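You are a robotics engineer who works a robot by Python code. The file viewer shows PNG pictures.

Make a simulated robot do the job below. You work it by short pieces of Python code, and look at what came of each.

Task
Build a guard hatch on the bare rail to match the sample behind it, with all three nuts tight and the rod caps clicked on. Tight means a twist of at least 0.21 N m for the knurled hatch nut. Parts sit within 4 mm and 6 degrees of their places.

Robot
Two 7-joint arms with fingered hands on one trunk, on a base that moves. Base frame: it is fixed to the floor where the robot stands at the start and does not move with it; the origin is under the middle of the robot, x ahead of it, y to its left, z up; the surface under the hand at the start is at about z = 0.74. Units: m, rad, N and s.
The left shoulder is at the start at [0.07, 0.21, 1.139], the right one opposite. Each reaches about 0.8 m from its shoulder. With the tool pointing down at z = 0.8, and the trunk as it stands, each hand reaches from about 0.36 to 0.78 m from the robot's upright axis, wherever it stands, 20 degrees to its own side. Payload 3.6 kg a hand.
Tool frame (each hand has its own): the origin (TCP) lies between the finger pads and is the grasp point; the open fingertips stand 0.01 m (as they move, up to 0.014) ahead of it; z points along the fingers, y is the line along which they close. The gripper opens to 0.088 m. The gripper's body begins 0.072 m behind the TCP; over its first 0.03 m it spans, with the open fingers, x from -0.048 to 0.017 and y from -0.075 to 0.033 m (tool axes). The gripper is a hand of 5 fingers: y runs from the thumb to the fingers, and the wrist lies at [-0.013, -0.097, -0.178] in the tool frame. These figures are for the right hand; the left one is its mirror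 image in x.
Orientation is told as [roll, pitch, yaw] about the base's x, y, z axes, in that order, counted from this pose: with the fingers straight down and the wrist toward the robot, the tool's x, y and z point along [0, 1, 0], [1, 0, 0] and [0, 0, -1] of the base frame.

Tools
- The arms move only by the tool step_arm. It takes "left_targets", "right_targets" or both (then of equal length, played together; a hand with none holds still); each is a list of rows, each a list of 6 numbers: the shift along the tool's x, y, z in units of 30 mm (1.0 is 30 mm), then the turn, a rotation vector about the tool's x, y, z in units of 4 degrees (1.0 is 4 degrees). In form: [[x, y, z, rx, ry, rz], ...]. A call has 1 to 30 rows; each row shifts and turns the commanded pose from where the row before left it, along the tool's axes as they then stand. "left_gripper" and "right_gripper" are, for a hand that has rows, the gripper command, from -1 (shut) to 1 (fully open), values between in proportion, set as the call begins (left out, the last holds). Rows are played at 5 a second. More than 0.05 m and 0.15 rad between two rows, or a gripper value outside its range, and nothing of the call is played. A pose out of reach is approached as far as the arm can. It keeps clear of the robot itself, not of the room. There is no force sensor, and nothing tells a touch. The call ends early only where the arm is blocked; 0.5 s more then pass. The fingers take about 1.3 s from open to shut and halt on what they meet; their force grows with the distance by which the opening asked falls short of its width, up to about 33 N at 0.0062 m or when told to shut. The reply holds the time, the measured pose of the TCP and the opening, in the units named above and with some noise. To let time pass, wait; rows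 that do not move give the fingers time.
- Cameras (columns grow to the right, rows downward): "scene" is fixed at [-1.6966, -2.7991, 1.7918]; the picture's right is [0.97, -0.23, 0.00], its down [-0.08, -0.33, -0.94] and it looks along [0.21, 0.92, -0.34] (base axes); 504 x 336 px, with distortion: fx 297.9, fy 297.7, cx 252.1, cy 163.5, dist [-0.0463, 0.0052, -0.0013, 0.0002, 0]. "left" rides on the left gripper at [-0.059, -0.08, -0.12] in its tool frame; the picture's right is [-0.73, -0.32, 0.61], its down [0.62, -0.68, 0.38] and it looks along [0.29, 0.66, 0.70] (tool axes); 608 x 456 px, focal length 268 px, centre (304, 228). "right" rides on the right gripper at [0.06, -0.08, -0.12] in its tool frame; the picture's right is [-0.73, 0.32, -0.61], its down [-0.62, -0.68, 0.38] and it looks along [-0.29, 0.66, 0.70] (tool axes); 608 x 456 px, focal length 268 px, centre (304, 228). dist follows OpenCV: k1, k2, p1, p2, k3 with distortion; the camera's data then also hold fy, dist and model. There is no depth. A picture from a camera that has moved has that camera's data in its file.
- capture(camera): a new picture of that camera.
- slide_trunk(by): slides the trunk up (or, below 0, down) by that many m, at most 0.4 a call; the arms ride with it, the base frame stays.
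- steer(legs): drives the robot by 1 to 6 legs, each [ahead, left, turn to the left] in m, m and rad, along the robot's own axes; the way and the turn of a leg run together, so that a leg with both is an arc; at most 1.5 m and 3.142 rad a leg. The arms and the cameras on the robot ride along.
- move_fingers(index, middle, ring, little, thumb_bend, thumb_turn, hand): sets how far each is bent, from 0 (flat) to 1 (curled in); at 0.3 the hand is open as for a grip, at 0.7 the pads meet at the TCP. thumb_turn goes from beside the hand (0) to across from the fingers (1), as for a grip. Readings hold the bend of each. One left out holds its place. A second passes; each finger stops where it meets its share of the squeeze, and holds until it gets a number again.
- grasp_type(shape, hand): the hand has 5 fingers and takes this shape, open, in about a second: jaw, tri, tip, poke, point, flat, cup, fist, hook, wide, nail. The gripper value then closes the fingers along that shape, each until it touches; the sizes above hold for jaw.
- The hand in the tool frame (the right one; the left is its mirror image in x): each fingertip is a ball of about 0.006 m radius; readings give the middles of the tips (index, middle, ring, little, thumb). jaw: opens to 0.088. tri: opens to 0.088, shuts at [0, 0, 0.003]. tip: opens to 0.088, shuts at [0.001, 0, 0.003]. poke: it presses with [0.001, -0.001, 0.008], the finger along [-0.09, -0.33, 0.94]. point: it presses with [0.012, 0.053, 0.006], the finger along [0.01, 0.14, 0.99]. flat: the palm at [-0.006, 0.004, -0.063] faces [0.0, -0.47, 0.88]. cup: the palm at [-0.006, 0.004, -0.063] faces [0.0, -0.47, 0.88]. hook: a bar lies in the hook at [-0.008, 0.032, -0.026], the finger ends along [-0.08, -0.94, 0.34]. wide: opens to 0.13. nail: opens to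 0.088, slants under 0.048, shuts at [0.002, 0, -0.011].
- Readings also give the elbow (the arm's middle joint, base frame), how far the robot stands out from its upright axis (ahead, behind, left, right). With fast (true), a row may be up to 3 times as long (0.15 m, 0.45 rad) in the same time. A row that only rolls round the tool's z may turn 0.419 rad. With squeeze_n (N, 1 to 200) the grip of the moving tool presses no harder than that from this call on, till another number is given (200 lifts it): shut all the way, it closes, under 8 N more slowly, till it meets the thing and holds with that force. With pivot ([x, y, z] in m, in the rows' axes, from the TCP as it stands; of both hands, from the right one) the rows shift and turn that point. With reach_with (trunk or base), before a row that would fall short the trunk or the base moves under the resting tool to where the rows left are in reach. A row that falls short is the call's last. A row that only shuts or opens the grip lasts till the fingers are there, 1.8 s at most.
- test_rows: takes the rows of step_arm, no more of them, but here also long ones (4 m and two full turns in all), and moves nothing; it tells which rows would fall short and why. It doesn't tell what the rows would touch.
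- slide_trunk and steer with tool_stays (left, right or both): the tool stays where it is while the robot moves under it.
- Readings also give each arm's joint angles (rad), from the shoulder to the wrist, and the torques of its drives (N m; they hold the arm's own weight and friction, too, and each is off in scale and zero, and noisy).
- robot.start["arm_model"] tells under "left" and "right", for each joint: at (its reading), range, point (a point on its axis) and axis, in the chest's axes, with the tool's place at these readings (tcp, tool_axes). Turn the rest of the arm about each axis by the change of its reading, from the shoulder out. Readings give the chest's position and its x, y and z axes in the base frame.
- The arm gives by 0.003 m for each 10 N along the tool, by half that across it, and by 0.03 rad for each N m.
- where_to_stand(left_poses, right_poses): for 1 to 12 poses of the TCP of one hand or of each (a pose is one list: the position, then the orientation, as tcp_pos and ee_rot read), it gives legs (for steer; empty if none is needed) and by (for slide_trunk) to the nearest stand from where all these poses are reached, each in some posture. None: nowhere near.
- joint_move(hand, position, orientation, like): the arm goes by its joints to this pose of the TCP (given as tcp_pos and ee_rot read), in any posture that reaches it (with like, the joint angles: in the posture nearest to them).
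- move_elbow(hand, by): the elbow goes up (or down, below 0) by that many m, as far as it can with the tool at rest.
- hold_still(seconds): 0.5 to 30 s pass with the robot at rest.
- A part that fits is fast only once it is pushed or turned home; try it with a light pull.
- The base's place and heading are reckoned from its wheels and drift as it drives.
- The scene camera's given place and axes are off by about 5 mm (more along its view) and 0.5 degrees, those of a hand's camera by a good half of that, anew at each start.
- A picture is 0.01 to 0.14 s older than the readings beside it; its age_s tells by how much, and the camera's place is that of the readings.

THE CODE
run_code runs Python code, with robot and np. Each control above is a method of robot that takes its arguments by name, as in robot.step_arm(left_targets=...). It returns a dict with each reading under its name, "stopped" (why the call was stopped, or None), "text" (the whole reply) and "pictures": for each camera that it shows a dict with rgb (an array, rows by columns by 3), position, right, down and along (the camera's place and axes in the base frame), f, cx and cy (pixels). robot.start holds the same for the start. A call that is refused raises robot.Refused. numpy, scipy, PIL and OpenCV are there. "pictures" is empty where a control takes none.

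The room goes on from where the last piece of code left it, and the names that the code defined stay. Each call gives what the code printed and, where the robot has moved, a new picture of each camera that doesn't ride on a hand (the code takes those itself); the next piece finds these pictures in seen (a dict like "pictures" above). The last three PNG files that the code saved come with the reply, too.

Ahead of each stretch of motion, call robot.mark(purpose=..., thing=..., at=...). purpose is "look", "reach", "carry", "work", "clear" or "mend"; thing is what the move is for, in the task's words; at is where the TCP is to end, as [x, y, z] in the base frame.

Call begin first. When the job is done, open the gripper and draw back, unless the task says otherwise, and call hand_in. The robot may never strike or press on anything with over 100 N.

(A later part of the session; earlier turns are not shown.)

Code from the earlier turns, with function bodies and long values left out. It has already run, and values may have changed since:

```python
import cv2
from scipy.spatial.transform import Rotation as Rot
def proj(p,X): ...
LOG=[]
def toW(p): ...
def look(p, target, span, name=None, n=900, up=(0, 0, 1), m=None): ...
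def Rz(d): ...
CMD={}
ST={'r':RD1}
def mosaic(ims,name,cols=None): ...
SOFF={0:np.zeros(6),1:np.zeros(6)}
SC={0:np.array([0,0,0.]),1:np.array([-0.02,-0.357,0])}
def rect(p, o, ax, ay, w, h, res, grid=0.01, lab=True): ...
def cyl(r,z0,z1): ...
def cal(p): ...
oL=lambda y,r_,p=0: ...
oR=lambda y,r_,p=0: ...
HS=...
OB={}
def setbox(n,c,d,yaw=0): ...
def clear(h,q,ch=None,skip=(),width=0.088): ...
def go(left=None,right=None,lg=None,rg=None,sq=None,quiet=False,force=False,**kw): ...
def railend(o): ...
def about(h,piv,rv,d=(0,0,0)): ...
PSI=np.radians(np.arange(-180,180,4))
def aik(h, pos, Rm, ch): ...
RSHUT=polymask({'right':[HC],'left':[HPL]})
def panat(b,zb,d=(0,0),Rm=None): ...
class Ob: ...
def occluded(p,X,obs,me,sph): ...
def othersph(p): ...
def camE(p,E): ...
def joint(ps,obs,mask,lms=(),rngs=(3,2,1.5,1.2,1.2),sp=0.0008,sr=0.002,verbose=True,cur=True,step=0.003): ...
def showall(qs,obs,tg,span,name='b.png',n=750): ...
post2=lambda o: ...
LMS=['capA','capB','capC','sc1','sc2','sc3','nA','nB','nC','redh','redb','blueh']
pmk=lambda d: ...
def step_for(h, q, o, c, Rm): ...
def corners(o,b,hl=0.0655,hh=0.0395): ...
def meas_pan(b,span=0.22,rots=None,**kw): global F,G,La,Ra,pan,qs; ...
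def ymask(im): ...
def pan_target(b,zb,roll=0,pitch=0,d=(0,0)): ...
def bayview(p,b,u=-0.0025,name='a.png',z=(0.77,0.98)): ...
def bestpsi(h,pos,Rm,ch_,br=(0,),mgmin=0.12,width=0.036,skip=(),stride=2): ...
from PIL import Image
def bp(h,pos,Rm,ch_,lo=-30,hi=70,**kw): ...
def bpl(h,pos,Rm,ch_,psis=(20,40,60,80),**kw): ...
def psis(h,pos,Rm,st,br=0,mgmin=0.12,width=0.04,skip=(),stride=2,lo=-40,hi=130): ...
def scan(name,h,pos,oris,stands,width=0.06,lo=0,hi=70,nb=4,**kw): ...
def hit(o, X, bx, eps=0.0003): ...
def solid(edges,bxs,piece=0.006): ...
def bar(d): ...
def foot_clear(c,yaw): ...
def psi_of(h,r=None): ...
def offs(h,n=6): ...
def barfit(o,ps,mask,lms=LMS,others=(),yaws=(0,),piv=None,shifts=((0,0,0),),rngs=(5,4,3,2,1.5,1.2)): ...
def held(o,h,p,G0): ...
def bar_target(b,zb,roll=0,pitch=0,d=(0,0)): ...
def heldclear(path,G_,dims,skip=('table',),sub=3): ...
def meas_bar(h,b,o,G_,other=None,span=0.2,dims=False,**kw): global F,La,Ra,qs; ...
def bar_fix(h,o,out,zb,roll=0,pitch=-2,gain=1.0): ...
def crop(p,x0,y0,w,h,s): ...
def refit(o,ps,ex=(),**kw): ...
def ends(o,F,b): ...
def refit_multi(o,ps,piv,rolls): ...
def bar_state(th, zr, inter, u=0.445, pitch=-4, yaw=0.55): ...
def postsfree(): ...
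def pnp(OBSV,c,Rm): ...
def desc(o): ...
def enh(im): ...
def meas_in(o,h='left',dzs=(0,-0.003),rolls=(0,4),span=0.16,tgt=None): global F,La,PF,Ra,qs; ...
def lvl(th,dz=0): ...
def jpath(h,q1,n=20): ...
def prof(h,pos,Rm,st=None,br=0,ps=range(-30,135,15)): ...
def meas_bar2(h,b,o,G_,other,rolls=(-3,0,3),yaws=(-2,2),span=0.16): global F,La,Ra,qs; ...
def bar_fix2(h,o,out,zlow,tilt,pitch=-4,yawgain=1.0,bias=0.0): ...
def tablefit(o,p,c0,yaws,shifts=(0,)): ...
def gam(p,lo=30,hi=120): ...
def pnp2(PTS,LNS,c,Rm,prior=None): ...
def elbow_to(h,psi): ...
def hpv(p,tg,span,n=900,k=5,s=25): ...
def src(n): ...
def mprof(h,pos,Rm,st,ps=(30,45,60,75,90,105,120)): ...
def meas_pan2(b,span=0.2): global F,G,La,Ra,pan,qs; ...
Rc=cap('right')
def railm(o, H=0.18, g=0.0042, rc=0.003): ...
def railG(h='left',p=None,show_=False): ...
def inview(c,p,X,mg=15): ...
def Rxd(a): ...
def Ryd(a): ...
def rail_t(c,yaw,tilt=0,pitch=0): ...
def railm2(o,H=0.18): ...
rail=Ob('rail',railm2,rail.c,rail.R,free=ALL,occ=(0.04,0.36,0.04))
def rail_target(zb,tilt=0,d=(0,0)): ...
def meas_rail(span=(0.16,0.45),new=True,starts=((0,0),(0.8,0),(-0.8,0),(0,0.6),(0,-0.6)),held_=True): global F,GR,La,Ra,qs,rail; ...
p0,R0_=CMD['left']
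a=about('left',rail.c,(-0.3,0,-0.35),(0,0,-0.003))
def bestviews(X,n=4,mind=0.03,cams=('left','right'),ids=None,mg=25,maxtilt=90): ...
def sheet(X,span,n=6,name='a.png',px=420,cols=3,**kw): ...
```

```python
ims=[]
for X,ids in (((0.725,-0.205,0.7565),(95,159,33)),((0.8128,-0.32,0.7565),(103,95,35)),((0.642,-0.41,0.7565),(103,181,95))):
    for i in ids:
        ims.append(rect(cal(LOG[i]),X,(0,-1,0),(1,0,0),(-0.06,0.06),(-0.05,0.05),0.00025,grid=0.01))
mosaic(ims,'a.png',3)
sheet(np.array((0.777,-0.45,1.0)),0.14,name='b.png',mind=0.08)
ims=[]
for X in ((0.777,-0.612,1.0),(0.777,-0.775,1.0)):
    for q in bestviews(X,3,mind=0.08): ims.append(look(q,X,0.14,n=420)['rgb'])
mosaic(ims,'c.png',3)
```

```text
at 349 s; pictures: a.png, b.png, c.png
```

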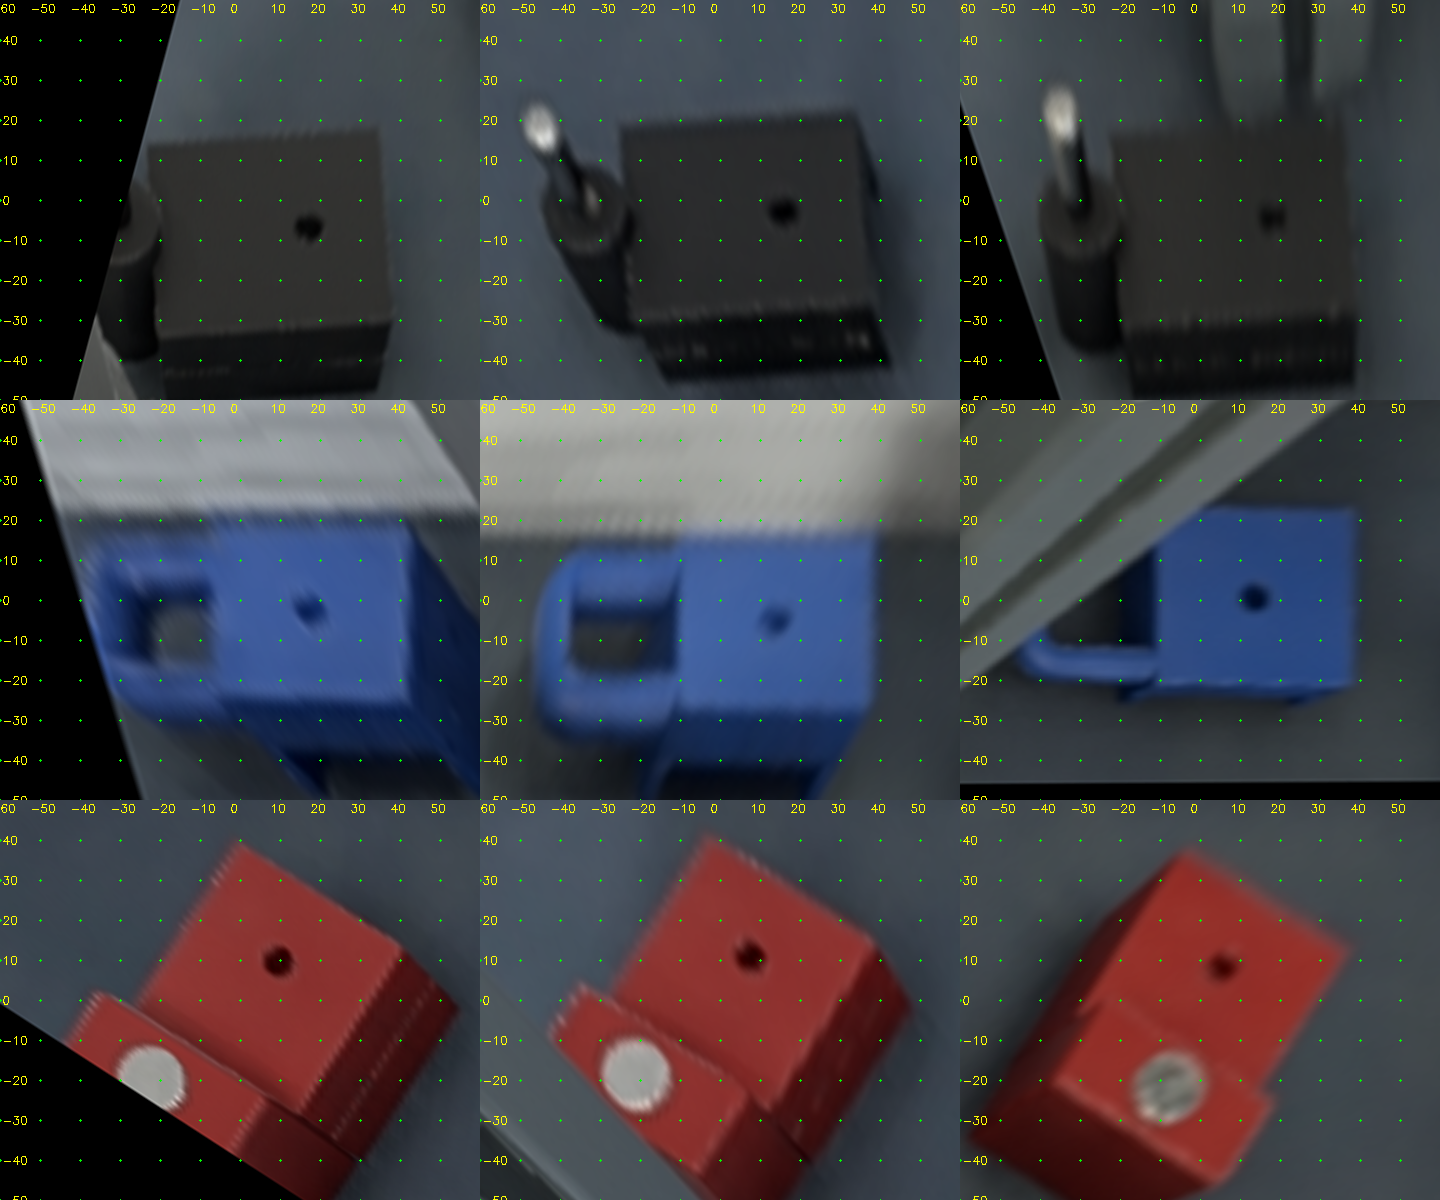

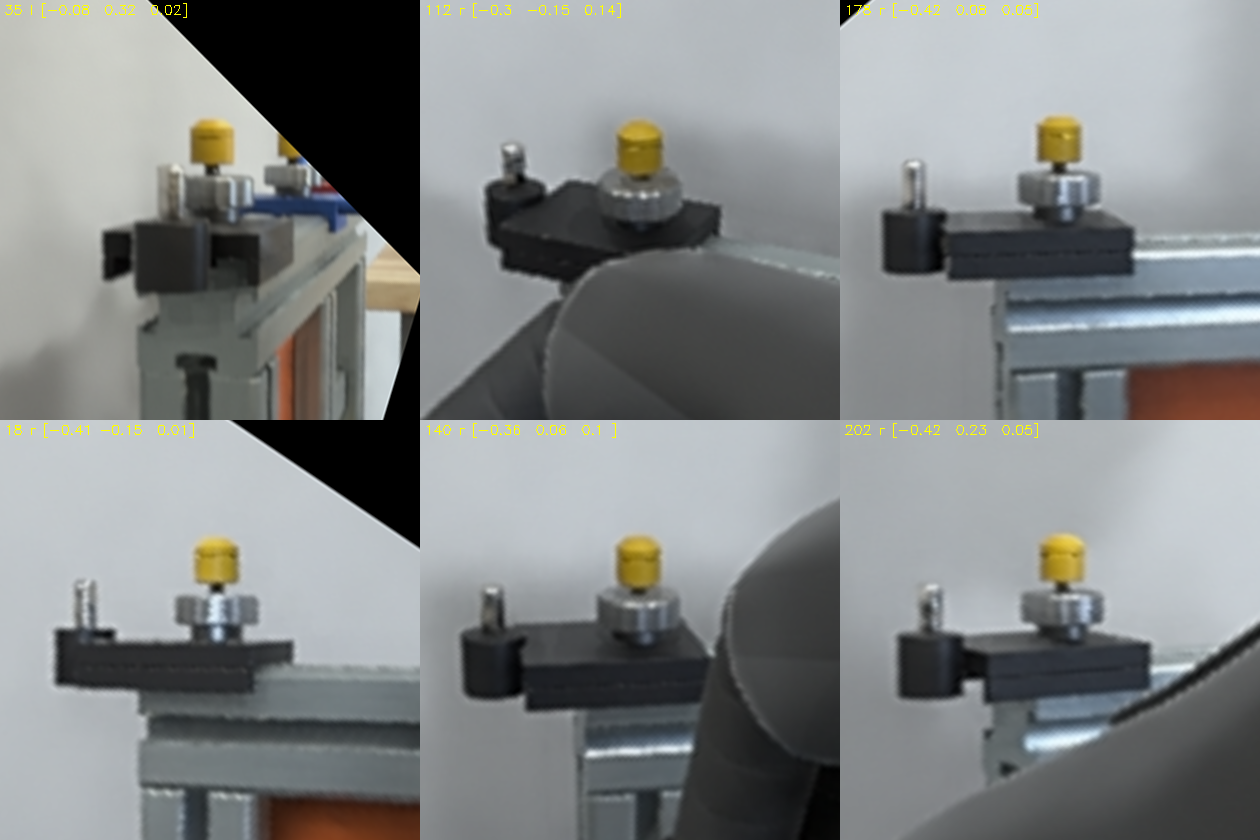

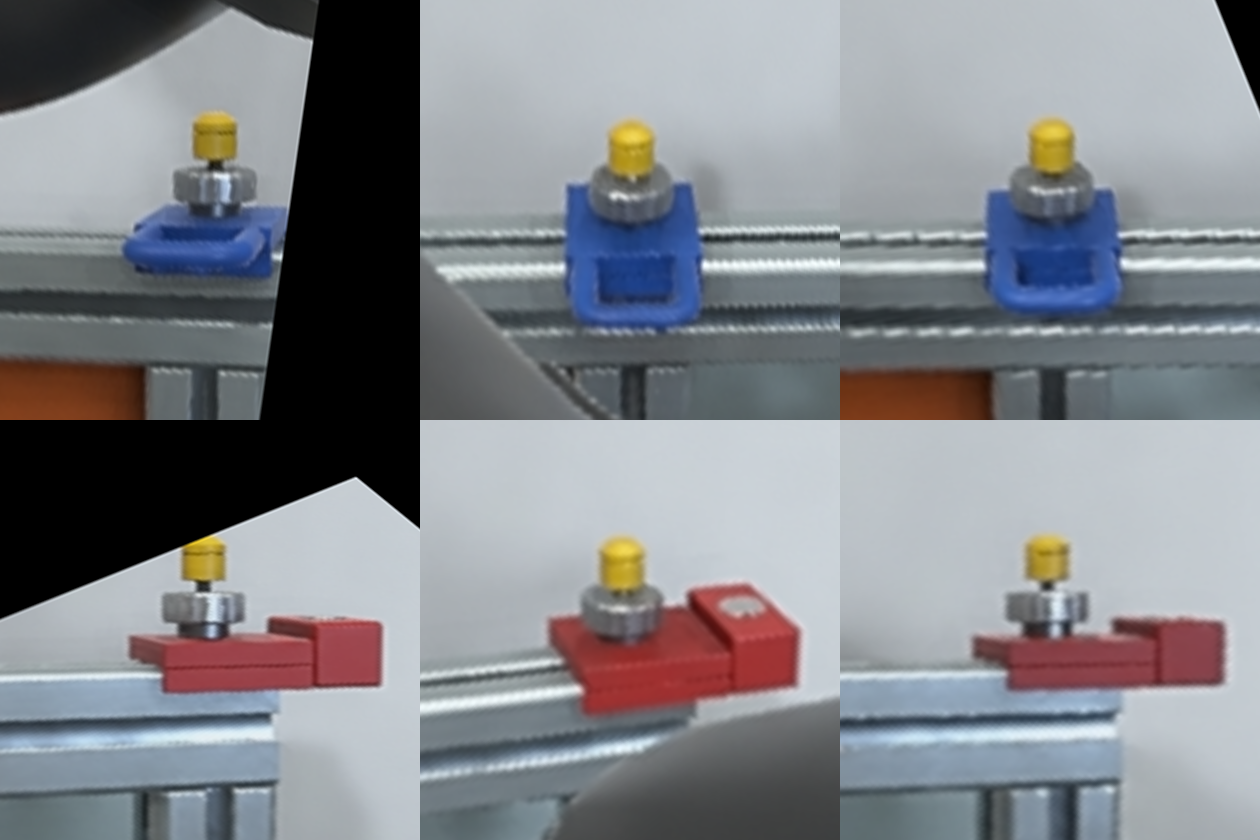

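```python
def boxedges(x0,x1,y0,y1,z0,z1,bottom=True):
    E=[];e=0.001
    for z in ((z0,z1) if bottom else (z1,)):
        for x in (x0,x1): E.append(((x,y0+e,z),(x,y1-e,z)))
        for y in (y0,y1): E.append(((x0+e,y,z),(x1-e,y,z)))
    for x in (x0,x1):
        for y in (y0,y1): E.append(((x,y,z0+e),(x,y,z1-e)))
    return E
def bx(x0,x1,y0,y1,z0,z1): return (((x0+x1)/2,(y0+y1)/2,(z0+z1)/2),((x1-x0)/2,(y1-y0)/2,(z1-z0)/2))
def circ(c,r,n=10): 
    t=np.linspace(0,2*np.pi,n+1);P=np.stack([c[0]+r*np.cos(t),c[1]+r*np.sin(t),c[2]+0*t],1);return [(tuple(a),tuple(b)) for a,b in zip(P[:-1],P[1:])]
def chan(w,y0,y1,t=0.008,h=0.016,lip=0.004,ends=(1,1)):
    E=[];e=0.001
    for s in(-1,1):
        E+=[((s*w,y0+e,0),(s*w,y1-e,0)),((s*w,y0+e,-h),(s*w,y1-e,-h))]
    for y,on in zip((y0,y1),ends):
        if not on: continue
        E+=[((-w+e,y,0),(w-e,y,0)),((-w+lip+e,y,-t),(w-lip-e,y,-t))]+[((s*w,y,-e),(s*w,y,-h+e)) for s in(-1,1)]
    B=[bx(-w,w,y0,y1,-t,0),bx(w-lip,w,y0,y1,-h,0),bx(-w,-w+lip,y0,y1,-h,0)]
    return E,B
def mk_black(d):
    w,y0,y1,yb=d;E,B=chan(w,y0,y1);E+=circ((0,0,0),0.0035,8)+circ((0,yb,0.005),0.010,12)
    m=solid(E,B+[bx(-0.008,0.008,yb-0.008,yb+0.008,-0.016,0.005)],piece=0.005)
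    def f(o):
        S=m(o);c=np.array([0,yb,0]);return S+[(np.array(a)+c,np.array(b)+c) for a,b in cyl(0.0035,0.008,0.019)(o-c)]
    return f
def mk_blue(d):
    w,y1=d;E,B=chan(w,-y1,y1);E+=circ((0,0,0),0.0035,8);E=[e for e in E if not(e[0][0]==-w and e[1][0]==-w and e[0][2]==e[1][2])]+[((-w,-0.011,0),(-w,0.011,0))]
    return solid(E,B+[bx(-0.059,-w,0.012,0.02,-0.008,0),bx(-0.059,-w,-0.02,-0.012,-0.008,0),bx(-0.059,-0.051,-0.02,0.02,-0.008,0)],piece=0.005)
def mk_red(d):
    w,y1,y0,ye,zt=d;E,B=chan(w,y0,y1,ends=(0,1));E+=circ((0,0,0),0.0035,8)+circ((0,(y0+ye)/2,zt),0.009,12)
    E+=[e for e in boxedges(-w,w,ye,y0,-0.016,zt) if not(e[0][1]==y0 and e[1][1]==y0 and e[0][2]<-0.01)]
    return solid(E,B+[bx(-w,w,ye,y0,-0.016,zt)],piece=0.005)
TF=(1,1,1,0,0,1)
black=Ob('black',mk_black,(0.7215,-0.2215,0.7565),Rz(4),free=TF,sig=(.004,.004,.001,.05,.05,.08),dims=(0.0245,-0.019,0.039,0.048),dsig=(.001,)*4)
blue=Ob('blue',mk_blue,(0.8128,-0.3346,0.7565),Rz(-90.5),free=TF,sig=(.004,.004,.001,.05,.05,.08),dims=(0.0245,0.022),dsig=(.001,)*2)
red=Ob('red',mk_red,(0.6533,-0.4177,0.7565),Rz(-122),free=TF,sig=(.004,.004,.001,.05,.05,.08),dims=(0.0245,0.022,-0.030,-0.054,0.006),dsig=(.001,)*5)
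ims=[]
for o,ids in ((black,(95,159,33,181)),(blue,(103,95,35,181)),(red,(103,181,95,Rc['id']))):
    ps=[cal(LOG[i]) for i in ids]
    q_,F_=joint(ps,[o],RSHUT,LMS,cur=False,rngs=(4,3,2,1.5,1.2),sp=0.0015,sr=0.003,verbose=False);o2=F_[o.name];print(o2)
    o.c,o.R,o.dims=o2.c,o2.R,o2.dims
    for q in q_:
        showall([q],[o],o.c,0.13,n=360,name='b.png');ims.append(np.array(Image.open('b.png')))
mosaic(ims,'b.png',4)
print({k:v for k,v in ST['r'].items() if 'stands' in k or 'out' in k or 'ahead' in k})
print(HS)
```

```text
black [ 0.7217 -0.2218  0.7563] rpy [0. 0. 4.] dims [ 24.8 -19.7  39.4  47.7]
blue [ 0.8133 -0.3347  0.757 ] rpy [  0.     0.   -90.86] dims [24.8 22.3]
red [ 0.6532 -0.4174  0.7571] rpy [   0.      0.   -122.51] dims [ 24.5  20.3 -29.9 -53.5   5.3]
{"left joints allow a turn about the tool's z of": [1.047, -1.571], 'stands out': [0.619, 0.267, 0.347, 0.452]}
[((-0.013, -0.097, -0.178), 0.046, 'wrist'), ((-0.013, -0.064, -0.134), 0.037, 'ring'), ((0.06, -0.087, -0.128), 0.021, 'cam'), ((0.035, -0.08, -0.135), 0.018, 'cam'), ((-0.013, -0.038, -0.098), 0.028, 'palm'), ((0.0, -0.01, -0.085), 0.019, 'palm'), ((-0.028, -0.01, -0.085), 0.019, 'palm'), ((0.003, 0.014, -0.065), 0.014, 'kn'), ((-0.033, 0.012, -0.068), 0.014, 'kn'), ((0.003, -0.03, -0.06), 0.015, 'th')]
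at 349 s; pictures: b.png
```

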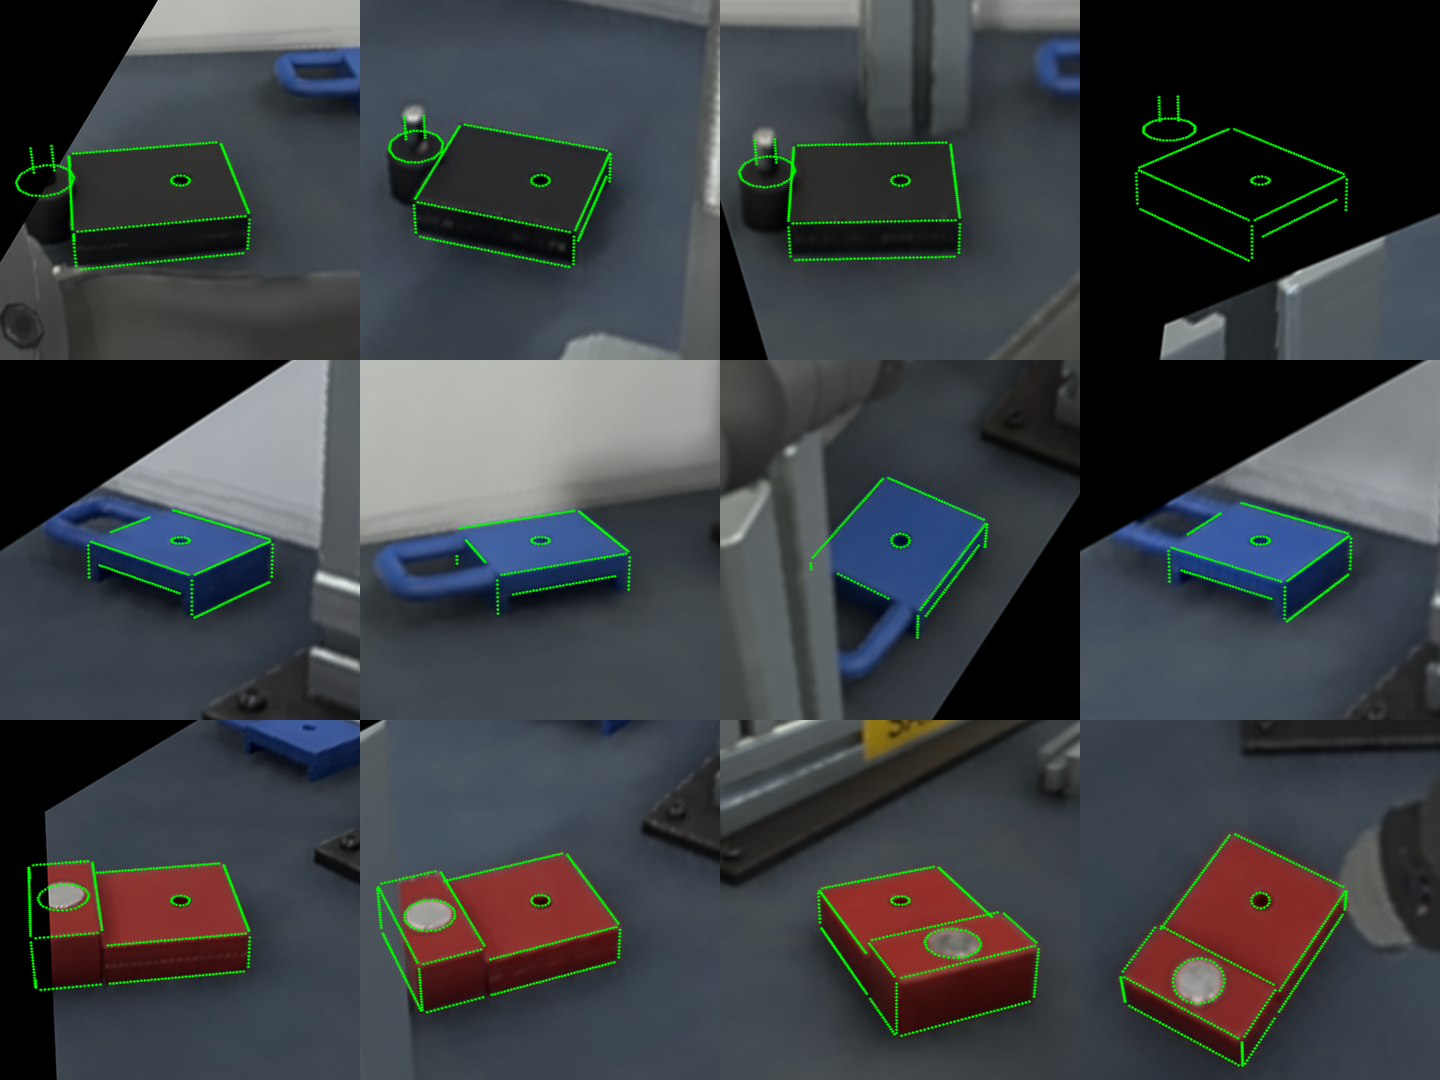

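```python
import itertools,time
setbox('hatch',(0.446,-0.345,0.8685),(0.042,0.362,0.24),0.55)
for k in ['post1','post2','post3','pan_y','pan_k','cb_l','cb_r','pan_c','pan_o2','rail','toprail']: OB.pop(k,None)
print(OB.keys())
DPSI=np.degrees(PSI)
def best_psi(h,pos,Rm,st,width=0.06,skip=(),lo=0,hi=125,mg0=0.25,cl0=0.03,stride=2):
    cp_=np.array(st[:3],float);cR=Rz(st[3] if len(st)>3 else 0)
    o=aik(h,cR.T@(np.array(pos,float)-cp_),cR.T@Rm,np.zeros(3))
    if o is None: return (-1,)
    Q,M,E,Wc=o;ks=np.where((M[0]>0.08)&(DPSI>=lo)&(DPSI<=hi))[0][::stride];b=(-1,)
    for k in ks[np.argsort(-M[0,ks])]:
        if min(M[0,k]/mg0,1.5)<=b[0]: break
        cl=clear(h,Q[0,k],(cp_,cR),skip,width)[0];s=min(M[0,k]/mg0,cl[0]/cl0,1.5)
        if s>b[0]: b=(round(float(s),2),int(round(DPSI[k])),round(float(M[0,k]),2),cl[0],cl[1]+'/'+cl[2])
    return b
RD=[np.array([0.4446,-0.1854]),np.array([0.4461,-0.3446]),np.array([0.4474,-0.5051])]
GRASP={'black':[((0,0.016,-0.004),y,0.066) for y in (0,180)],
       'blue':[((-0.008,0,-0.001),y,0.06) for y in (90,-90)]+[((0,0,-0.005),y,0.062) for y in (0,180)],
       'red':[((0,-0.022,-0.004),y,0.066) for y in (0,180)]+[((0,-0.0166,-0.001),y,0.086) for y in (90,-90)]}
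FIT={'black':(black,0),'blue':(blue,1),'red':(red,2)}
t0=time.time();RES={}
STS=[(0.11,v,z,hd) for v in (-0.2,-0.3,-0.4,-0.5,-0.6,-0.7) for hd in (-30,0,30) for z in (1.1,1.2)]
for nm,(o,i) in FIT.items():
    ty=Rot.from_matrix(o.R).as_euler('xyz',degrees=True)[2]
    for g,fy,wd in GRASP[nm]:
        for h in ('left','right'):
            oo=oL if h=='left' else oR;py=(fy+ty+180)%360-180
            if abs(py)>135: continue
            res=[]
            for ro in (-30,-15,0,15,30):
                for pi in (0,12):
                    for st in STS:
                        b=best_psi(h,o.c+o.R@g,oo(py,ro,pi),st,wd,stride=3)
                        if b[0]>0.55: res.append((b[0],ro,pi,st,b[1:]))
            res.sort(reverse=True);RES[(nm,fy,h)]=res
            print(nm,'final yaw',fy,'pick yaw',round(py),h,len(res),'rolls',sorted({(x[1],x[2]) for x in res}))
            for x in res[:3]: print('    ',x)
print(time.time()-t0)
```

```text
dict_keys(['rod1', 'rod2', 'rod3', 'sample', 'sampletop', 'wall', 'table', 'rack', 'other', 'plate', 'hatch'])
black final yaw 0 pick yaw 4 left 114 rolls [(-30, 0), (-30, 12), (-15, 0), (-15, 12), (0, 0), (0, 12), (15, 0), (15, 12), (30, 0), (30, 12)]
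     (1.5, 15, 12, (0.11, -0.2, 1.2, 0), (72, 0.63, 0.049, 'table/th'))
     (1.5, 15, 12, (0.11, -0.2, 1.2, -30), (48, 0.52, 0.048, 'table/th'))
     (1.5, 15, 12, (0.11, -0.2, 1.1, 0), (108, 0.52, 0.05, 'table/th'))
black final yaw 0 pick yaw 4 right 51 rolls [(-30, 0), (-15, 0), (-15, 12), (0, 0), (0, 12), (15, 0), (15, 12), (30, 0), (30, 12)]
     (1.5, 15, 12, (0.11, -0.2, 1.2, 30), (120, 0.44, 0.049, 'table/th'))
     (1.5, 15, 12, (0.11, -0.3, 1.2, 30), (108, 0.52, 0.045, 'rod3/upper'))
     (1.5, 15, 0, (0.11, -0.2, 1.2, 30), (108, 0.76, 0.055, 'rod3/upper'))
blue final yaw 90 pick yaw -1 left 70 rolls [(-30, 12), (-15, 12), (0, 0), (0, 12), (15, 0), (15, 12), (30, 0), (30, 12)]
     (0.83, 0, 12, (0.11, -0.5, 1.2, -30), (108, 0.82, 0.025, 'wall/fing'))
     (0.83, 0, 12, (0.11, -0.6, 1.2, -30), (108, 1.06, 0.025, 'wall/fing'))
     (0.83, -15, 12, (0.11, -0.6, 1.2, -30), (108, 0.73, 0.025, 'wall/fing'))
blue final yaw 90 pick yaw -1 right 32 rolls [(-30, 0), (-30, 12), (-15, 0), (-15, 12), (0, 12), (15, 12)]
     (0.8, 15, 12, (0.11, -0.2, 1.2, 30), (120, 0.65, 0.024, 'wall/fing'))
     (0.8, 15, 12, (0.11, -0.3, 1.2, 30), (108, 0.84, 0.024, 'wall/fing'))
     (0.8, 15, 12, (0.11, -0.4, 1.2, 30), (96, 0.73, 0.024, 'wall/fing'))
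blue final yaw 0 pick yaw -91 left 20 rolls [(-30, 0), (-30, 12), (-15, 0), (-15, 12)]
     (1.5, -30, 0, (0.11, -0.2, 1.2, -30), (84, 0.75, 0.048, 'table/th'))
     (1.5, -30, 0, (0.11, -0.2, 1.1, -30), (96, 0.92, 0.048, 'table/th'))
     (1.5, -30, 0, (0.11, -0.3, 1.2, -30), (84, 0.98, 0.048, 'table/th'))
blue final yaw 0 pick yaw -91 right 1 rolls [(15, 0)]
     (0.6, 15, 0, (0.11, -0.2, 1.2, 30), (124, 0.17, 0.018, 'wall/cam'))
blue final yaw 180 pick yaw 89 left 0 rolls []
blue final yaw 180 pick yaw 89 right 0 rolls []
red final yaw 0 pick yaw -123 left 60 rolls [(-30, 0), (-30, 12), (-15, 0), (-15, 12), (0, 0), (0, 12), (15, 0), (15, 12)]
     (1.5, 0, 12, (0.11, -0.2, 1.2, -30), (92, 0.4, 0.045, 'rod1/upper'))
     (1.5, 0, 12, (0.11, -0.2, 1.1, -30), (96, 0.47, 0.051, 'table/th'))
     (1.5, -15, 12, (0.11, -0.2, 1.2, -30), (80, 0.7, 0.049, 'table/th'))
red final yaw 0 pick yaw -123 right 0 rolls []
red final yaw 180 pick yaw 57 left 1 rolls [(0, 0)]
     (0.57, 0, 0, (0.11, -0.7, 1.2, -30), (120, 0.17, 0.017, 'hatch/fore'))
red final yaw 180 pick yaw 57 right 122 rolls [(-15, 0), (0, 0), (0, 12), (15, 0), (15, 12), (30, 0), (30, 12)]
     (1.5, 15, 12, (0.11, -0.3, 1.2, 30), (88, 0.83, 0.045, 'hatch/fore'))
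     (1.5, 15, 12, (0.11, -0.3, 1.1, 30), (88, 0.63, 0.05, 'table/th'))
     (1.5, 15, 12, (0.11, -0.3, 1.1, 0), (88, 0.78, 0.05, 'table/th'))
red final yaw 90 pick yaw -33 left 54 rolls [(-15, 0), (0, 0), (0, 12), (15, 0), (15, 12), (30, 0), (30, 12)]
     (1.5, 30, 12, (0.11, -0.2, 1.2, -30), (84, 1.04, 0.047, 'hatch/fore'))
     (1.5, 30, 12, (0.11, -0.2, 1.1, -30), (72, 0.79, 0.046, 'table/kn'))
     (1.5, 30, 12, (0.11, -0.3, 1.1, -30), (96, 0.62, 0.046, 'table/kn'))
red final yaw 90 pick yaw -33 right 2 rolls [(-15, 0), (0, 0)]
     (0.77, -15, 0, (0.11, -0.2, 1.2, 0), (124, 0.21, 0.023, 'hatch/fore'))
     (0.67, 0, 0, (0.11, -0.2, 1.2, 30), (124, 0.26, 0.02, 'hatch/fore'))
11.751220941543579
at 349 s; pictures: none, as the robot has not moved
```

```python
def place_score(nm,g,h,fy,ro,pi,st,wd=0.066):
    i=FIT[nm][1];oo=oL if h=='left' else oR;Rm=oo(fy+0.55,ro,pi)
    P=[np.r_[RD[i],z]+Rz(0.55)@g for z in (1.05,0.9965)]
    b=[best_psi(h,p,Rm,st,wd,skip=('rod%d'%(i+1),'hatch'),stride=3) for p in P];return min(b[0][0],b[1][0]),b[0][1:3]
for nm,gi,h,ros in [('black',0,'left',(0,15,30)),('black',0,'right',(0,15,30)),('red',0,'left',(-15,0,15)),('blue',2,'left',(-30,-15)),('blue',0,'left',(-15,0,15,30)),('blue',0,'right',(-30,-15,0,15)),('red',2,'left',(0,15,30))]:
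    g,fy,wd=GRASP[nm][gi]
    for ro in ros:
      for pi in (0,12):
        s=''
        for u_ in (0.11,0.03,-0.05,-0.13):
            res=[]
            for v_ in (-0.2,-0.3,-0.4,-0.5,-0.6,-0.7):
                for hd in (-30,0,30):
                    sc,b=place_score(nm,g,h,fy,ro,pi,(u_,v_,1.40,hd),wd);res.append((sc,b[1] if b else 0,v_,hd,b[0] if b else 0))
            res.sort(reverse=True);x=res[0];s+=' | u%.2f n%2d m%.2f v%.1f h%3d psi%3d'%(u_,sum(r[0]>0.8 for r in res),x[1],x[2],x[3],x[4])
        print('%-5s %-5s fy%4d ro%4d pi%3d'%(nm,h,fy,ro,pi),s)
```

```text
black left  fy   0 ro   0 pi  0  | u0.11 n 9 m0.87 v-0.7 h 30 psi100 | u0.03 n13 m0.78 v-0.7 h 30 psi 92 | u-0.05 n15 m0.92 v-0.7 h  0 psi104 | u-0.13 n14 m0.88 v-0.7 h  0 psi108
black left  fy   0 ro   0 pi 12  | u0.11 n 8 m0.90 v-0.7 h 30 psi 92 | u0.03 n12 m0.99 v-0.7 h 30 psi 96 | u-0.05 n15 m1.06 v-0.7 h  0 psi108 | u-0.13 n15 m1.06 v-0.7 h  0 psi 96
black left  fy   0 ro  15 pi  0  | u0.11 n10 m0.79 v-0.6 h 30 psi 96 | u0.03 n15 m0.87 v-0.6 h 30 psi 96 | u-0.05 n17 m0.92 v-0.6 h  0 psi100 | u-0.13 n14 m0.88 v-0.5 h  0 psi 96
black left  fy   0 ro  15 pi 12  | u0.11 n11 m0.81 v-0.7 h 30 psi 92 | u0.03 n15 m1.00 v-0.6 h 30 psi 88 | u-0.05 n16 m0.97 v-0.5 h 30 psi 84 | u-0.13 n15 m1.08 v-0.6 h  0 psi 96
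black left  fy   0 ro  30 pi  0  | u0.11 n 9 m0.83 v-0.6 h 30 psi 96 | u0.03 n14 m0.94 v-0.5 h 30 psi 92 | u-0.05 n16 m0.84 v-0.5 h 30 psi 96 | u-0.13 n12 m0.95 v-0.5 h  0 psi 96
black left  fy   0 ro  30 pi 12  | u0.11 n10 m0.85 v-0.6 h 30 psi 84 | u0.03 n14 m0.91 v-0.5 h 30 psi 76 | u-0.05 n17 m0.96 v-0.5 h 30 psi 84 | u-0.13 n12 m1.04 v-0.5 h  0 psi 84
black right fy   0 ro   0 pi  0  | u0.11 n 0 m0.00 v-0.2 h 30 psi  0 | u0.03 n 0 m0.21 v-0.2 h  0 psi124 | u-0.05 n 4 m0.30 v-0.2 h  0 psi116 | u-0.13 n 4 m0.43 v-0.2 h  0 psi116
black right fy   0 ro   0 pi 12  | u0.11 n 0 m0.00 v-0.2 h 30 psi  0 | u0.03 n 0 m0.12 v-0.2 h-30 psi  0 | u-0.05 n 0 m0.17 v-0.3 h  0 psi120 | u-0.13 n 2 m0.33 v-0.2 h  0 psi120
black right fy   0 ro  15 pi  0  | u0.11 n 1 m0.23 v-0.2 h-30 psi100 | u0.03 n 4 m0.30 v-0.2 h  0 psi116 | u-0.05 n 6 m0.41 v-0.2 h  0 psi112 | u-0.13 n 6 m0.55 v-0.2 h  0 psi 96
black right fy   0 ro  15 pi 12  | u0.11 n 1 m0.25 v-0.2 h-30 psi  0 | u0.03 n 2 m0.31 v-0.2 h-30 psi 84 | u-0.05 n 5 m0.30 v-0.2 h  0 psi108 | u-0.13 n 6 m0.49 v-0.2 h  0 psi108
black right fy   0 ro  30 pi  0  | u0.11 n 3 m0.46 v-0.2 h-30 psi 84 | u0.03 n 6 m0.45 v-0.2 h-30 psi 60 | u-0.05 n 8 m0.62 v-0.2 h  0 psi 96 | u-0.13 n 6 m0.74 v-0.2 h  0 psi 84
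black right fy   0 ro  30 pi 12  | u0.11 n 5 m0.46 v-0.2 h-30 psi 12 | u0.03 n 8 m0.50 v-0.2 h-30 psi 60 | u-0.05 n 8 m0.53 v-0.2 h  0 psi 72 | u-0.13 n 6 m0.74 v-0.2 h  0 psi 84
red   left  fy   0 ro -15 pi  0  | u0.11 n 0 m0.10 v-0.7 h 30 psi116 | u0.03 n 1 m0.30 v-0.7 h 30 psi120 | u-0.05 n 2 m0.36 v-0.7 h 30 psi108 | u-0.13 n 3 m0.36 v-0.7 h  0 psi116
red   left  fy   0 ro -15 pi 12  | u0.11 n 0 m0.14 v-0.7 h 30 psi  0 | u0.03 n 0 m0.19 v-0.7 h 30 psi  0 | u-0.05 n 1 m0.32 v-0.7 h 30 psi120 | u-0.13 n 3 m0.29 v-0.7 h  0 psi120
red   left  fy   0 ro   0 pi  0  | u0.11 n 2 m0.31 v-0.7 h 30 psi108 | u0.03 n 3 m0.42 v-0.7 h 30 psi112 | u-0.05 n 7 m0.51 v-0.7 h 30 psi 96 | u-0.13 n 9 m0.52 v-0.7 h  0 psi104
red   left  fy   0 ro   0 pi 12  | u0.11 n 1 m0.21 v-0.7 h 30 psi  0 | u0.03 n 3 m0.38 v-0.7 h 30 psi108 | u-0.05 n 3 m0.52 v-0.7 h 30 psi 96 | u-0.13 n 6 m0.50 v-0.7 h  0 psi108
red   left  fy   0 ro  15 pi  0  | u0.11 n 3 m0.39 v-0.7 h 30 psi 88 | u0.03 n 7 m0.60 v-0.7 h 30 psi 88 | u-0.05 n12 m0.65 v-0.7 h 30 psi 84 | u-0.13 n11 m0.76 v-0.7 h  0 psi100
red   left  fy   0 ro  15 pi 12  | u0.11 n 3 m0.34 v-0.7 h 30 psi 36 | u0.03 n 6 m0.61 v-0.7 h 30 psi 84 | u-0.05 n 9 m0.72 v-0.7 h 30 psi 84 | u-0.13 n12 m0.77 v-0.7 h  0 psi 96
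blue  left  fy   0 ro -30 pi  0  | u0.11 n 0 m0.17 v-0.7 h 30 psi120 | u0.03 n 1 m0.29 v-0.7 h 30 psi116 | u-0.05 n 3 m0.39 v-0.7 h 30 psi108 | u-0.13 n 4 m0.45 v-0.7 h 30 psi 84
blue  left  fy   0 ro -30 pi 12  | u0.11 n 2 m0.38 v-0.7 h 30 psi  0 | u0.03 n 4 m0.37 v-0.7 h 30 psi  0 | u-0.05 n 6 m0.40 v-0.7 h 30 psi 12 | u-0.13 n 6 m0.53 v-0.7 h 30 psi 96
blue  left  fy   0 ro -15 pi  0  | u0.11 n 2 m0.41 v-0.7 h 30 psi108 | u0.03 n 4 m0.48 v-0.7 h 30 psi104 | u-0.05 n 6 m0.56 v-0.7 h 30 psi108 | u-0.13 n 9 m0.58 v-0.7 h  0 psi108
blue  left  fy   0 ro -15 pi 12  | u0.11 n 2 m0.38 v-0.7 h 30 psi 84 | u0.03 n 4 m0.47 v-0.7 h 30 psi 96 | u-0.05 n 6 m0.59 v-0.7 h 30 psi 96 | u-0.13 n11 m0.64 v-0.7 h 30 psi 84
blue  left  fy  90 ro -15 pi  0  | u0.11 n 0 m0.09 v-0.4 h-30 psi124 | u0.03 n 0 m0.00 v-0.2 h 30 psi  0 | u-0.05 n 0 m0.00 v-0.2 h 30 psi  0 | u-0.13 n 0 m0.00 v-0.2 h 30 psi  0
blue  left  fy  90 ro -15 pi 12  | u0.11 n 0 m0.00 v-0.2 h 30 psi  0 | u0.03 n 0 m0.00 v-0.2 h 30 psi  0 | u-0.05 n 0 m0.00 v-0.2 h 30 psi  0 | u-0.13 n 0 m0.00 v-0.2 h 30 psi  0
blue  left  fy  90 ro   0 pi  0  | u0.11 n 0 m0.00 v-0.2 h 30 psi  0 | u0.03 n 0 m0.00 v-0.2 h 30 psi  0 | u-0.05 n 0 m0.00 v-0.2 h 30 psi  0 | u-0.13 n 0 m0.00 v-0.2 h 30 psi  0
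blue  left  fy  90 ro   0 pi 12  | u0.11 n 0 m0.00 v-0.2 h 30 psi  0 | u0.03 n 0 m0.00 v-0.2 h 30 psi  0 | u-0.05 n 0 m0.00 v-0.2 h 30 psi  0 | u-0.13 n 0 m0.00 v-0.2 h 30 psi  0
blue  left  fy  90 ro  15 pi  0  | u0.11 n 0 m0.00 v-0.2 h 30 psi  0 | u0.03 n 0 m0.09 v-0.7 h 30 psi124 | u-0.05 n 0 m0.09 v-0.7 h 30 psi116 | u-0.13 n 0 m0.10 v-0.7 h  0 psi120
blue  left  fy  90 ro  15 pi 12  | u0.11 n 0 m0.00 v-0.2 h 30 psi  0 | u0.03 n 0 m0.00 v-0.2 h 30 psi  0 | u-0.05 n 0 m0.00 v-0.2 h 30 psi  0 | u-0.13 n 0 m0.12 v-0.7 h 30 psi108
blue  left  fy  90 ro  30 pi  0  | u0.11 n 0 m0.08 v-0.7 h  0 psi  0 | u0.03 n 0 m0.11 v-0.7 h-30 psi 12 | u-0.05 n 0 m0.11 v-0.7 h 30 psi112 | u-0.13 n 1 m0.29 v-0.7 h 30 psi124
blue  left  fy  90 ro  30 pi 12  | u0.11 n 0 m0.14 v-0.7 h  0 psi  0 | u0.03 n 0 m0.15 v-0.7 h-30 psi 24 | u-0.05 n 1 m0.22 v-0.7 h-30 psi  0 | u-0.13 n 0 m0.18 v-0.7 h 30 psi120
blue  right fy  90 ro -30 pi  0  | u0.11 n 8 m0.46 v-0.3 h-30 psi100 | u0.03 n11 m0.74 v-0.2 h-30 psi 84 | u-0.05 n12 m0.76 v-0.4 h  0 psi 84 | u-0.13 n11 m0.93 v-0.2 h  0 psi 92
blue  right fy  90 ro -30 pi 12  | u0.11 n 9 m0.57 v-0.4 h-30 psi 48 | u0.03 n12 m0.81 v-0.2 h-30 psi 88 | u-0.05 n14 m0.76 v-0.4 h  0 psi 72 | u-0.13 n10 m1.01 v-0.3 h  0 psi 84
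blue  right fy  90 ro -15 pi  0  | u0.11 n10 m0.59 v-0.3 h-30 psi 96 | u0.03 n12 m0.72 v-0.2 h-30 psi 92 | u-0.05 n12 m0.77 v-0.3 h  0 psi 96 | u-0.13 n10 m0.82 v-0.6 h 30 psi 96
blue  right fy  90 ro -15 pi 12  | u0.11 n11 m0.63 v-0.2 h-30 psi 96 | u0.03 n13 m0.69 v-0.2 h-30 psi 84 | u-0.05 n12 m0.89 v-0.4 h  0 psi 80 | u-0.13 n10 m0.97 v-0.6 h 30 psi 84
blue  right fy  90 ro   0 pi  0  | u0.11 n11 m0.63 v-0.2 h-30 psi 96 | u0.03 n12 m0.75 v-0.6 h 30 psi 92 | u-0.05 n11 m0.73 v-0.5 h 30 psi100 | u-0.13 n 8 m0.77 v-0.6 h 30 psi100
blue  right fy  90 ro   0 pi 12  | u0.11 n11 m0.68 v-0.5 h  0 psi 72 | u0.03 n14 m0.76 v-0.4 h  0 psi 88 | u-0.05 n10 m0.96 v-0.6 h 30 psi 88 | u-0.13 n 8 m0.88 v-0.5 h 30 psi 92
blue  right fy  90 ro  15 pi  0  | u0.11 n11 m0.73 v-0.6 h 30 psi 92 | u0.03 n12 m0.79 v-0.6 h 30 psi 92 | u-0.05 n 8 m0.73 v-0.4 h 30 psi104 | u-0.13 n 4 m0.53 v-0.5 h 30 psi 96
blue  right fy  90 ro  15 pi 12  | u0.11 n13 m0.68 v-0.6 h 30 psi 84 | u0.03 n11 m0.91 v-0.6 h 30 psi 88 | u-0.05 n10 m0.77 v-0.5 h 30 psi 92 | u-0.13 n 5 m0.53 v-0.5 h 30 psi 84
red   left  fy  90 ro   0 pi  0  | u0.11 n 0 m0.00 v-0.2 h 30 psi  0 | u0.03 n 0 m0.00 v-0.2 h 30 psi  0 | u-0.05 n 0 m0.00 v-0.2 h 30 psi  0 | u-0.13 n 0 m0.00 v-0.2 h 30 psi  0
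red   left  fy  90 ro   0 pi 12  | u0.11 n 0 m0.00 v-0.2 h 30 psi  0 | u0.03 n 0 m0.00 v-0.2 h 30 psi  0 | u-0.05 n 0 m0.00 v-0.2 h 30 psi  0 | u-0.13 n 0 m0.00 v-0.2 h 30 psi  0
red   left  fy  90 ro  15 pi  0  | u0.11 n 0 m0.00 v-0.2 h 30 psi  0 | u0.03 n 0 m0.00 v-0.2 h 30 psi  0 | u-0.05 n 0 m0.00 v-0.2 h 30 psi  0 | u-0.13 n 0 m0.00 v-0.2 h 30 psi  0
red   left  fy  90 ro  15 pi 12  | u0.11 n 0 m0.00 v-0.2 h 30 psi  0 | u0.03 n 0 m0.00 v-0.2 h 30 psi  0 | u-0.05 n 0 m0.00 v-0.2 h 30 psi  0 | u-0.13 n 0 m0.00 v-0.2 h 30 psi  0
red   left  fy  90 ro  30 pi  0  | u0.11 n 0 m0.00 v-0.2 h 30 psi  0 | u0.03 n 0 m0.00 v-0.2 h 30 psi  0 | u-0.05 n 0 m0.00 v-0.2 h 30 psi  0 | u-0.13 n 0 m0.00 v-0.2 h 30 psi  0
red   left  fy  90 ro  30 pi 12  | u0.11 n 0 m0.00 v-0.2 h 30 psi  0 | u0.03 n 0 m0.00 v-0.2 h 30 psi  0 | u-0.05 n 0 m0.00 v-0.2 h 30 psi  0 | u-0.13 n 0 m0.00 v-0.2 h 30 psi  0
at 349 s; pictures: none, as the robot has not moved
```

```python
def pick_score(nm,g,h,fy,ro,pi,st3,wd):
    o=FIT[nm][0];ty=Rot.from_matrix(o.R).as_euler('xyz',degrees=True)[2];oo=oL if h=='left' else oR
    return max((best_psi(h,o.c+o.R@g,oo(fy+ty,ro,pi),(st3[0],st3[1],z,st3[2]),wd,stride=3,cl0=0.024),z) for z in (1.1,1.17,1.24))
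t0=time.time()
for nm,gi,h,ros in [('black',0,'left',(0,15,30)),('blue',0,'right',(-15,0,15)),('red',1,'right',(-30,-15,0,15)),('red',0,'left',(0,15)),('red',2,'right',(-15,0))]:
    g,fy,wd=GRASP[nm][gi];res=[]
    for ro in ros:
      for pi in (0,12):
        for u_ in (0.11,0.06):
            for v_ in (-0.2,-0.3,-0.4,-0.5,-0.6):
                for hd in (-30,-15,0,15,30,45):
                    pk,z=pick_score(nm,g,h,fy,ro,pi,(u_,v_,hd),wd)
                    if pk[0]<0.6: continue
                    sc,b=place_score(nm,g,h,fy,ro,pi,(u_,v_,1.40,hd),wd)
                    if sc>0.4: res.append((min(pk[0],sc),ro,pi,(u_,v_,hd),z,pk[1:],b))
    res.sort(reverse=True);print(nm,h,fy,len(res))
    for x in res[:14]: print('    ',x)
print(time.time()-t0)
```

```text
black left 0 79
     (1.5, 30, 0, (0.11, -0.5, 0), 1.1, (96, 1.0, 0.038, 'hatch/fore'), (64, 0.4))
     (1.5, 30, 0, (0.06, -0.3, 15), 1.1, (84, 0.43, 0.042, 'table/kn'), (88, 0.4))
     (1.48, 30, 12, (0.06, -0.3, 15), 1.1, (84, 0.53, 0.043, 'table/kn'), (12, 0.37))
     (1.46, 30, 12, (0.11, -0.5, 0), 1.1, (108, 0.77, 0.035, 'hatch/fore'), (64, 0.4))
     (1.33, 30, 12, (0.06, -0.4, 15), 1.1, (96, 0.69, 0.032, 'hatch/fore'), (36, 0.44))
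     (1.26, 30, 0, (0.11, -0.4, 15), 1.1, (84, 0.82, 0.042, 'table/kn'), (104, 0.32))
     (1.24, 30, 0, (0.06, -0.4, 0), 1.1, (96, 0.93, 0.041, 'table/kn'), (108, 0.31))
     (1.21, 30, 12, (0.11, -0.4, 15), 1.1, (84, 0.88, 0.043, 'table/kn'), (96, 0.3))
     (1.2, 30, 12, (0.06, -0.4, 0), 1.1, (84, 1.11, 0.043, 'table/kn'), (100, 0.3))
     (1.19, 30, 0, (0.11, -0.2, 15), 1.1, (76, 0.4, 0.042, 'table/kn'), (96, 0.3))
     (1.18, 30, 12, (0.11, -0.5, -15), 1.1, (108, 0.95, 0.037, 'hatch/fore'), (52, 0.29))
     (1.18, 30, 0, (0.11, -0.5, -15), 1.1, (108, 1.02, 0.041, 'table/kn'), (60, 0.3))
     (1.15, 30, 12, (0.11, -0.2, 15), 1.1, (72, 0.46, 0.043, 'table/kn'), (0, 0.29))
     (1.12, 30, 0, (0.06, -0.5, -15), 1.1, (108, 0.72, 0.027, 'hatch/fore'), (56, 0.31))
blue right 90 55
     (1.0, 15, 12, (0.11, -0.2, 15), 1.17, (120, 0.47, 0.024, 'wall/fing'), (104, 0.42))
     (1.0, 15, 12, (0.11, -0.3, 15), 1.17, (120, 0.41, 0.024, 'wall/fing'), (84, 0.37))
     (1.0, 15, 12, (0.11, -0.4, 30), 1.17, (108, 0.68, 0.024, 'wall/fing'), (96, 0.28))
     (1.0, 15, 12, (0.11, -0.4, 15), 1.17, (108, 0.59, 0.024, 'wall/fing'), (72, 0.44))
     (1.0, 15, 12, (0.11, -0.5, 45), 1.1, (108, 0.49, 0.024, 'wall/fing'), (108, 0.26))
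     (1.0, 15, 12, (0.11, -0.5, 30), 1.1, (108, 0.58, 0.024, 'wall/fing'), (60, 0.42))
     (1.0, 15, 12, (0.11, -0.5, 15), 1.1, (84, 0.45, 0.024, 'wall/fing'), (84, 0.63))
     (1.0, 15, 12, (0.11, -0.6, 45), 1.1, (108, 0.5, 0.024, 'wall/fing'), (48, 0.47))
     (1.0, 15, 12, (0.11, -0.6, 30), 1.1, (84, 0.54, 0.024, 'wall/fing'), (84, 0.68))
     (1.0, 15, 12, (0.06, -0.2, 30), 1.17, (120, 0.66, 0.024, 'wall/fing'), (88, 0.26))
     (1.0, 15, 12, (0.06, -0.3, 30), 1.17, (120, 0.53, 0.024, 'wall/fing'), (92, 0.4))
     (1.0, 15, 12, (0.06, -0.4, 45), 1.17, (108, 0.79, 0.024, 'wall/fing'), (80, 0.3))
     (1.0, 15, 12, (0.06, -0.4, 30), 1.17, (120, 0.48, 0.024, 'wall/fing'), (76, 0.43))
     (1.0, 15, 12, (0.06, -0.5, 45), 1.1, (108, 0.64, 0.024, 'wall/fing'), (68, 0.39))
red right 180 68
     (1.5, 0, 0, (0.11, -0.6, 30), 1.17, (96, 0.77, 0.049, 'hatch/cam'), (112, 0.41))
     (1.39, 0, 0, (0.11, -0.6, 15), 1.1, (96, 0.68, 0.049, 'hatch/cam'), (116, 0.35))
     (1.38, 0, 0, (0.11, -0.6, 45), 1.24, (96, 0.84, 0.049, 'hatch/cam'), (112, 0.34))
     (1.23, 0, 12, (0.11, -0.6, 45), 1.24, (84, 0.92, 0.036, 'hatch/cam'), (116, 0.31))
     (1.23, 0, 0, (0.11, -0.5, 30), 1.24, (96, 0.92, 0.049, 'hatch/cam'), (108, 0.31))
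     (1.18, 0, 0, (0.06, -0.6, 30), 1.17, (96, 0.83, 0.049, 'hatch/cam'), (120, 0.3))
     (1.15, 0, 12, (0.11, -0.6, 30), 1.1, (96, 0.73, 0.036, 'hatch/cam'), (120, 0.29))
     (1.12, 0, 0, (0.06, -0.6, 45), 1.1, (100, 0.74, 0.049, 'hatch/cam'), (116, 0.28))
     (1.09, 0, 0, (0.06, -0.5, 45), 1.24, (108, 0.97, 0.049, 'hatch/cam'), (112, 0.27))
     (1.08, 0, 0, (0.11, -0.5, 15), 1.1, (100, 0.69, 0.049, 'hatch/cam'), (120, 0.27))
     (1.03, 0, 0, (0.11, -0.5, 45), 1.24, (84, 0.8, 0.049, 'hatch/cam'), (108, 0.26))
     (1.03, 0, 0, (0.06, -0.5, 30), 1.1, (100, 0.79, 0.049, 'hatch/cam'), (112, 0.26))
     (1.02, 15, 0, (0.11, -0.6, 30), 1.1, (92, 0.82, 0.057, 'table/kn'), (116, 0.26))
     (1.0, 15, 0, (0.11, -0.5, 30), 1.24, (96, 1.01, 0.057, 'table/kn'), (116, 0.26))
red left 0 1
     (0.42, 15, 0, (0.11, -0.2, -30), 1.1, (112, 0.2, 0.018, 'rod1/upper'), (120, 0.12))
red right 90 16
     (0.94, 0, 0, (0.06, -0.4, 30), 1.24, (124, 0.26, 0.028, 'hatch/fore'), (76, 0.23))
     (0.86, 0, 0, (0.11, -0.3, 15), 1.24, (124, 0.21, 0.029, 'hatch/fore'), (84, 0.3))
     (0.77, 0, 0, (0.11, -0.5, 15), 1.24, (124, 0.19, 0.02, 'hatch/fore'), (60, 0.21))
     (0.77, 0, 0, (0.06, -0.5, 30), 1.24, (116, 0.19, 0.021, 'hatch/fore'), (112, 0.21))
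     (0.77, -15, 0, (0.06, -0.2, 15), 1.17, (124, 0.19, 0.02, 'hatch/fore'), (80, 0.27))
     (0.76, -15, 0, (0.06, -0.3, 15), 1.24, (120, 0.19, 0.024, 'hatch/fore'), (80, 0.31))
     (0.74, -15, 0, (0.11, -0.3, 0), 1.24, (120, 0.18, 0.022, 'hatch/fore'), (104, 0.28))
     (0.7, 0, 0, (0.11, -0.4, 15), 1.24, (116, 0.17, 0.027, 'hatch/fore'), (68, 0.19))
     (0.68, 0, 0, (0.11, -0.6, 30), 1.24, (120, 0.18, 0.023, 'hatch/fore'), (52, 0.17))
     (0.67, -15, 0, (0.11, -0.2, 0), 1.24, (116, 0.2, 0.016, 'hatch/fore'), (92, 0.47))
     (0.62, -15, 0, (0.06, -0.4, 15), 1.24, (120, 0.17, 0.015, 'hatch/fore'), (60, 0.21))
     (0.6, 0, 0, (0.06, -0.6, 45), 1.24, (120, 0.19, 0.026, 'hatch/fore'), (56, 0.15))
     (0.49, 0, 0, (0.06, -0.3, 30), 1.24, (124, 0.29, 0.024, 'hatch/fore'), (76, 0.12))
     (0.43, 0, 0, (0.06, -0.5, 45), 1.24, (124, 0.2, 0.036, 'hatch/fore'), (56, 0.11))
17.909048080444336
at 349 s; pictures: none, as the robot has not moved
```

```python
print(SC, SOFF.keys())
S=toW(robot.capture(camera='scene')['pictures']['scene']);S['cam']='scene'
ps=[robot.capture(camera='scene')['pictures']['scene']['rgb'] for i in range(10)];S['rgb']=np.mean(ps,0).astype(np.uint8)
q=look(S,(0.2,-0.6,0.7),2.0,n=1000);im=q['rgb'].copy()
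for X in [(0.24,-0.89,0.74),(0.24,0.21,0.74),(0.88,-0.89,0.74),(0.285,-0.845,0.0),(0.285,-0.845,0.3),(-0.09,-0.355,0.0),(0.11,-0.55,0.0)]:
    uv=proj(q,np.array(X));cv2.circle(im,tuple(uv.astype(int)),4,(255,0,0),-1)
Image.fromarray(im).save('a.png')
ims=[]
for X in [(0.285,-0.845,0.35),(0.28,-0.6,0.1),(0.1,-0.6,0.1),(0.2,-1.2,0.6)]:
    for q in bestviews(X,3,mind=0.12,mg=10):
        z=look(q,X,0.9,n=420);im=z['rgb'].copy();cv2.putText(im,'%d %s'%(q['id'],np.round(q['position'],2)),(4,14),0,0.45,(255,255,0),1)
        for Y in [(0.285,-0.845,0.0),(0.285,-0.845,0.3),(0.285,-0.845,0.6),(0.285,0.165,0.0)]:
            if (np.array(Y)-z['position'])@z['along']>0.05: cv2.circle(im,tuple(proj(z,np.array(Y)).astype(int)),3,(255,0,0),-1)
        ims.append(im)
print(len(ims));mosaic(ims,'b.png',3)
```

```text
{0: array([0., 0., 0.]), 1: array([-0.02 , -0.357,  0.   ]), 2: array([ 0.068 , -0.2028,  0.    ]), 3: array([ 0.0284, -0.3625,  0.    ]), 4: array([-0.0434, -0.2325,  0.    ]), 5: array([-0.0898, -0.3549,  0.    ])} dict_keys([0, 1, 2, 3, 4, 5])
12
at 349 s; pictures: a.png, b.png
```

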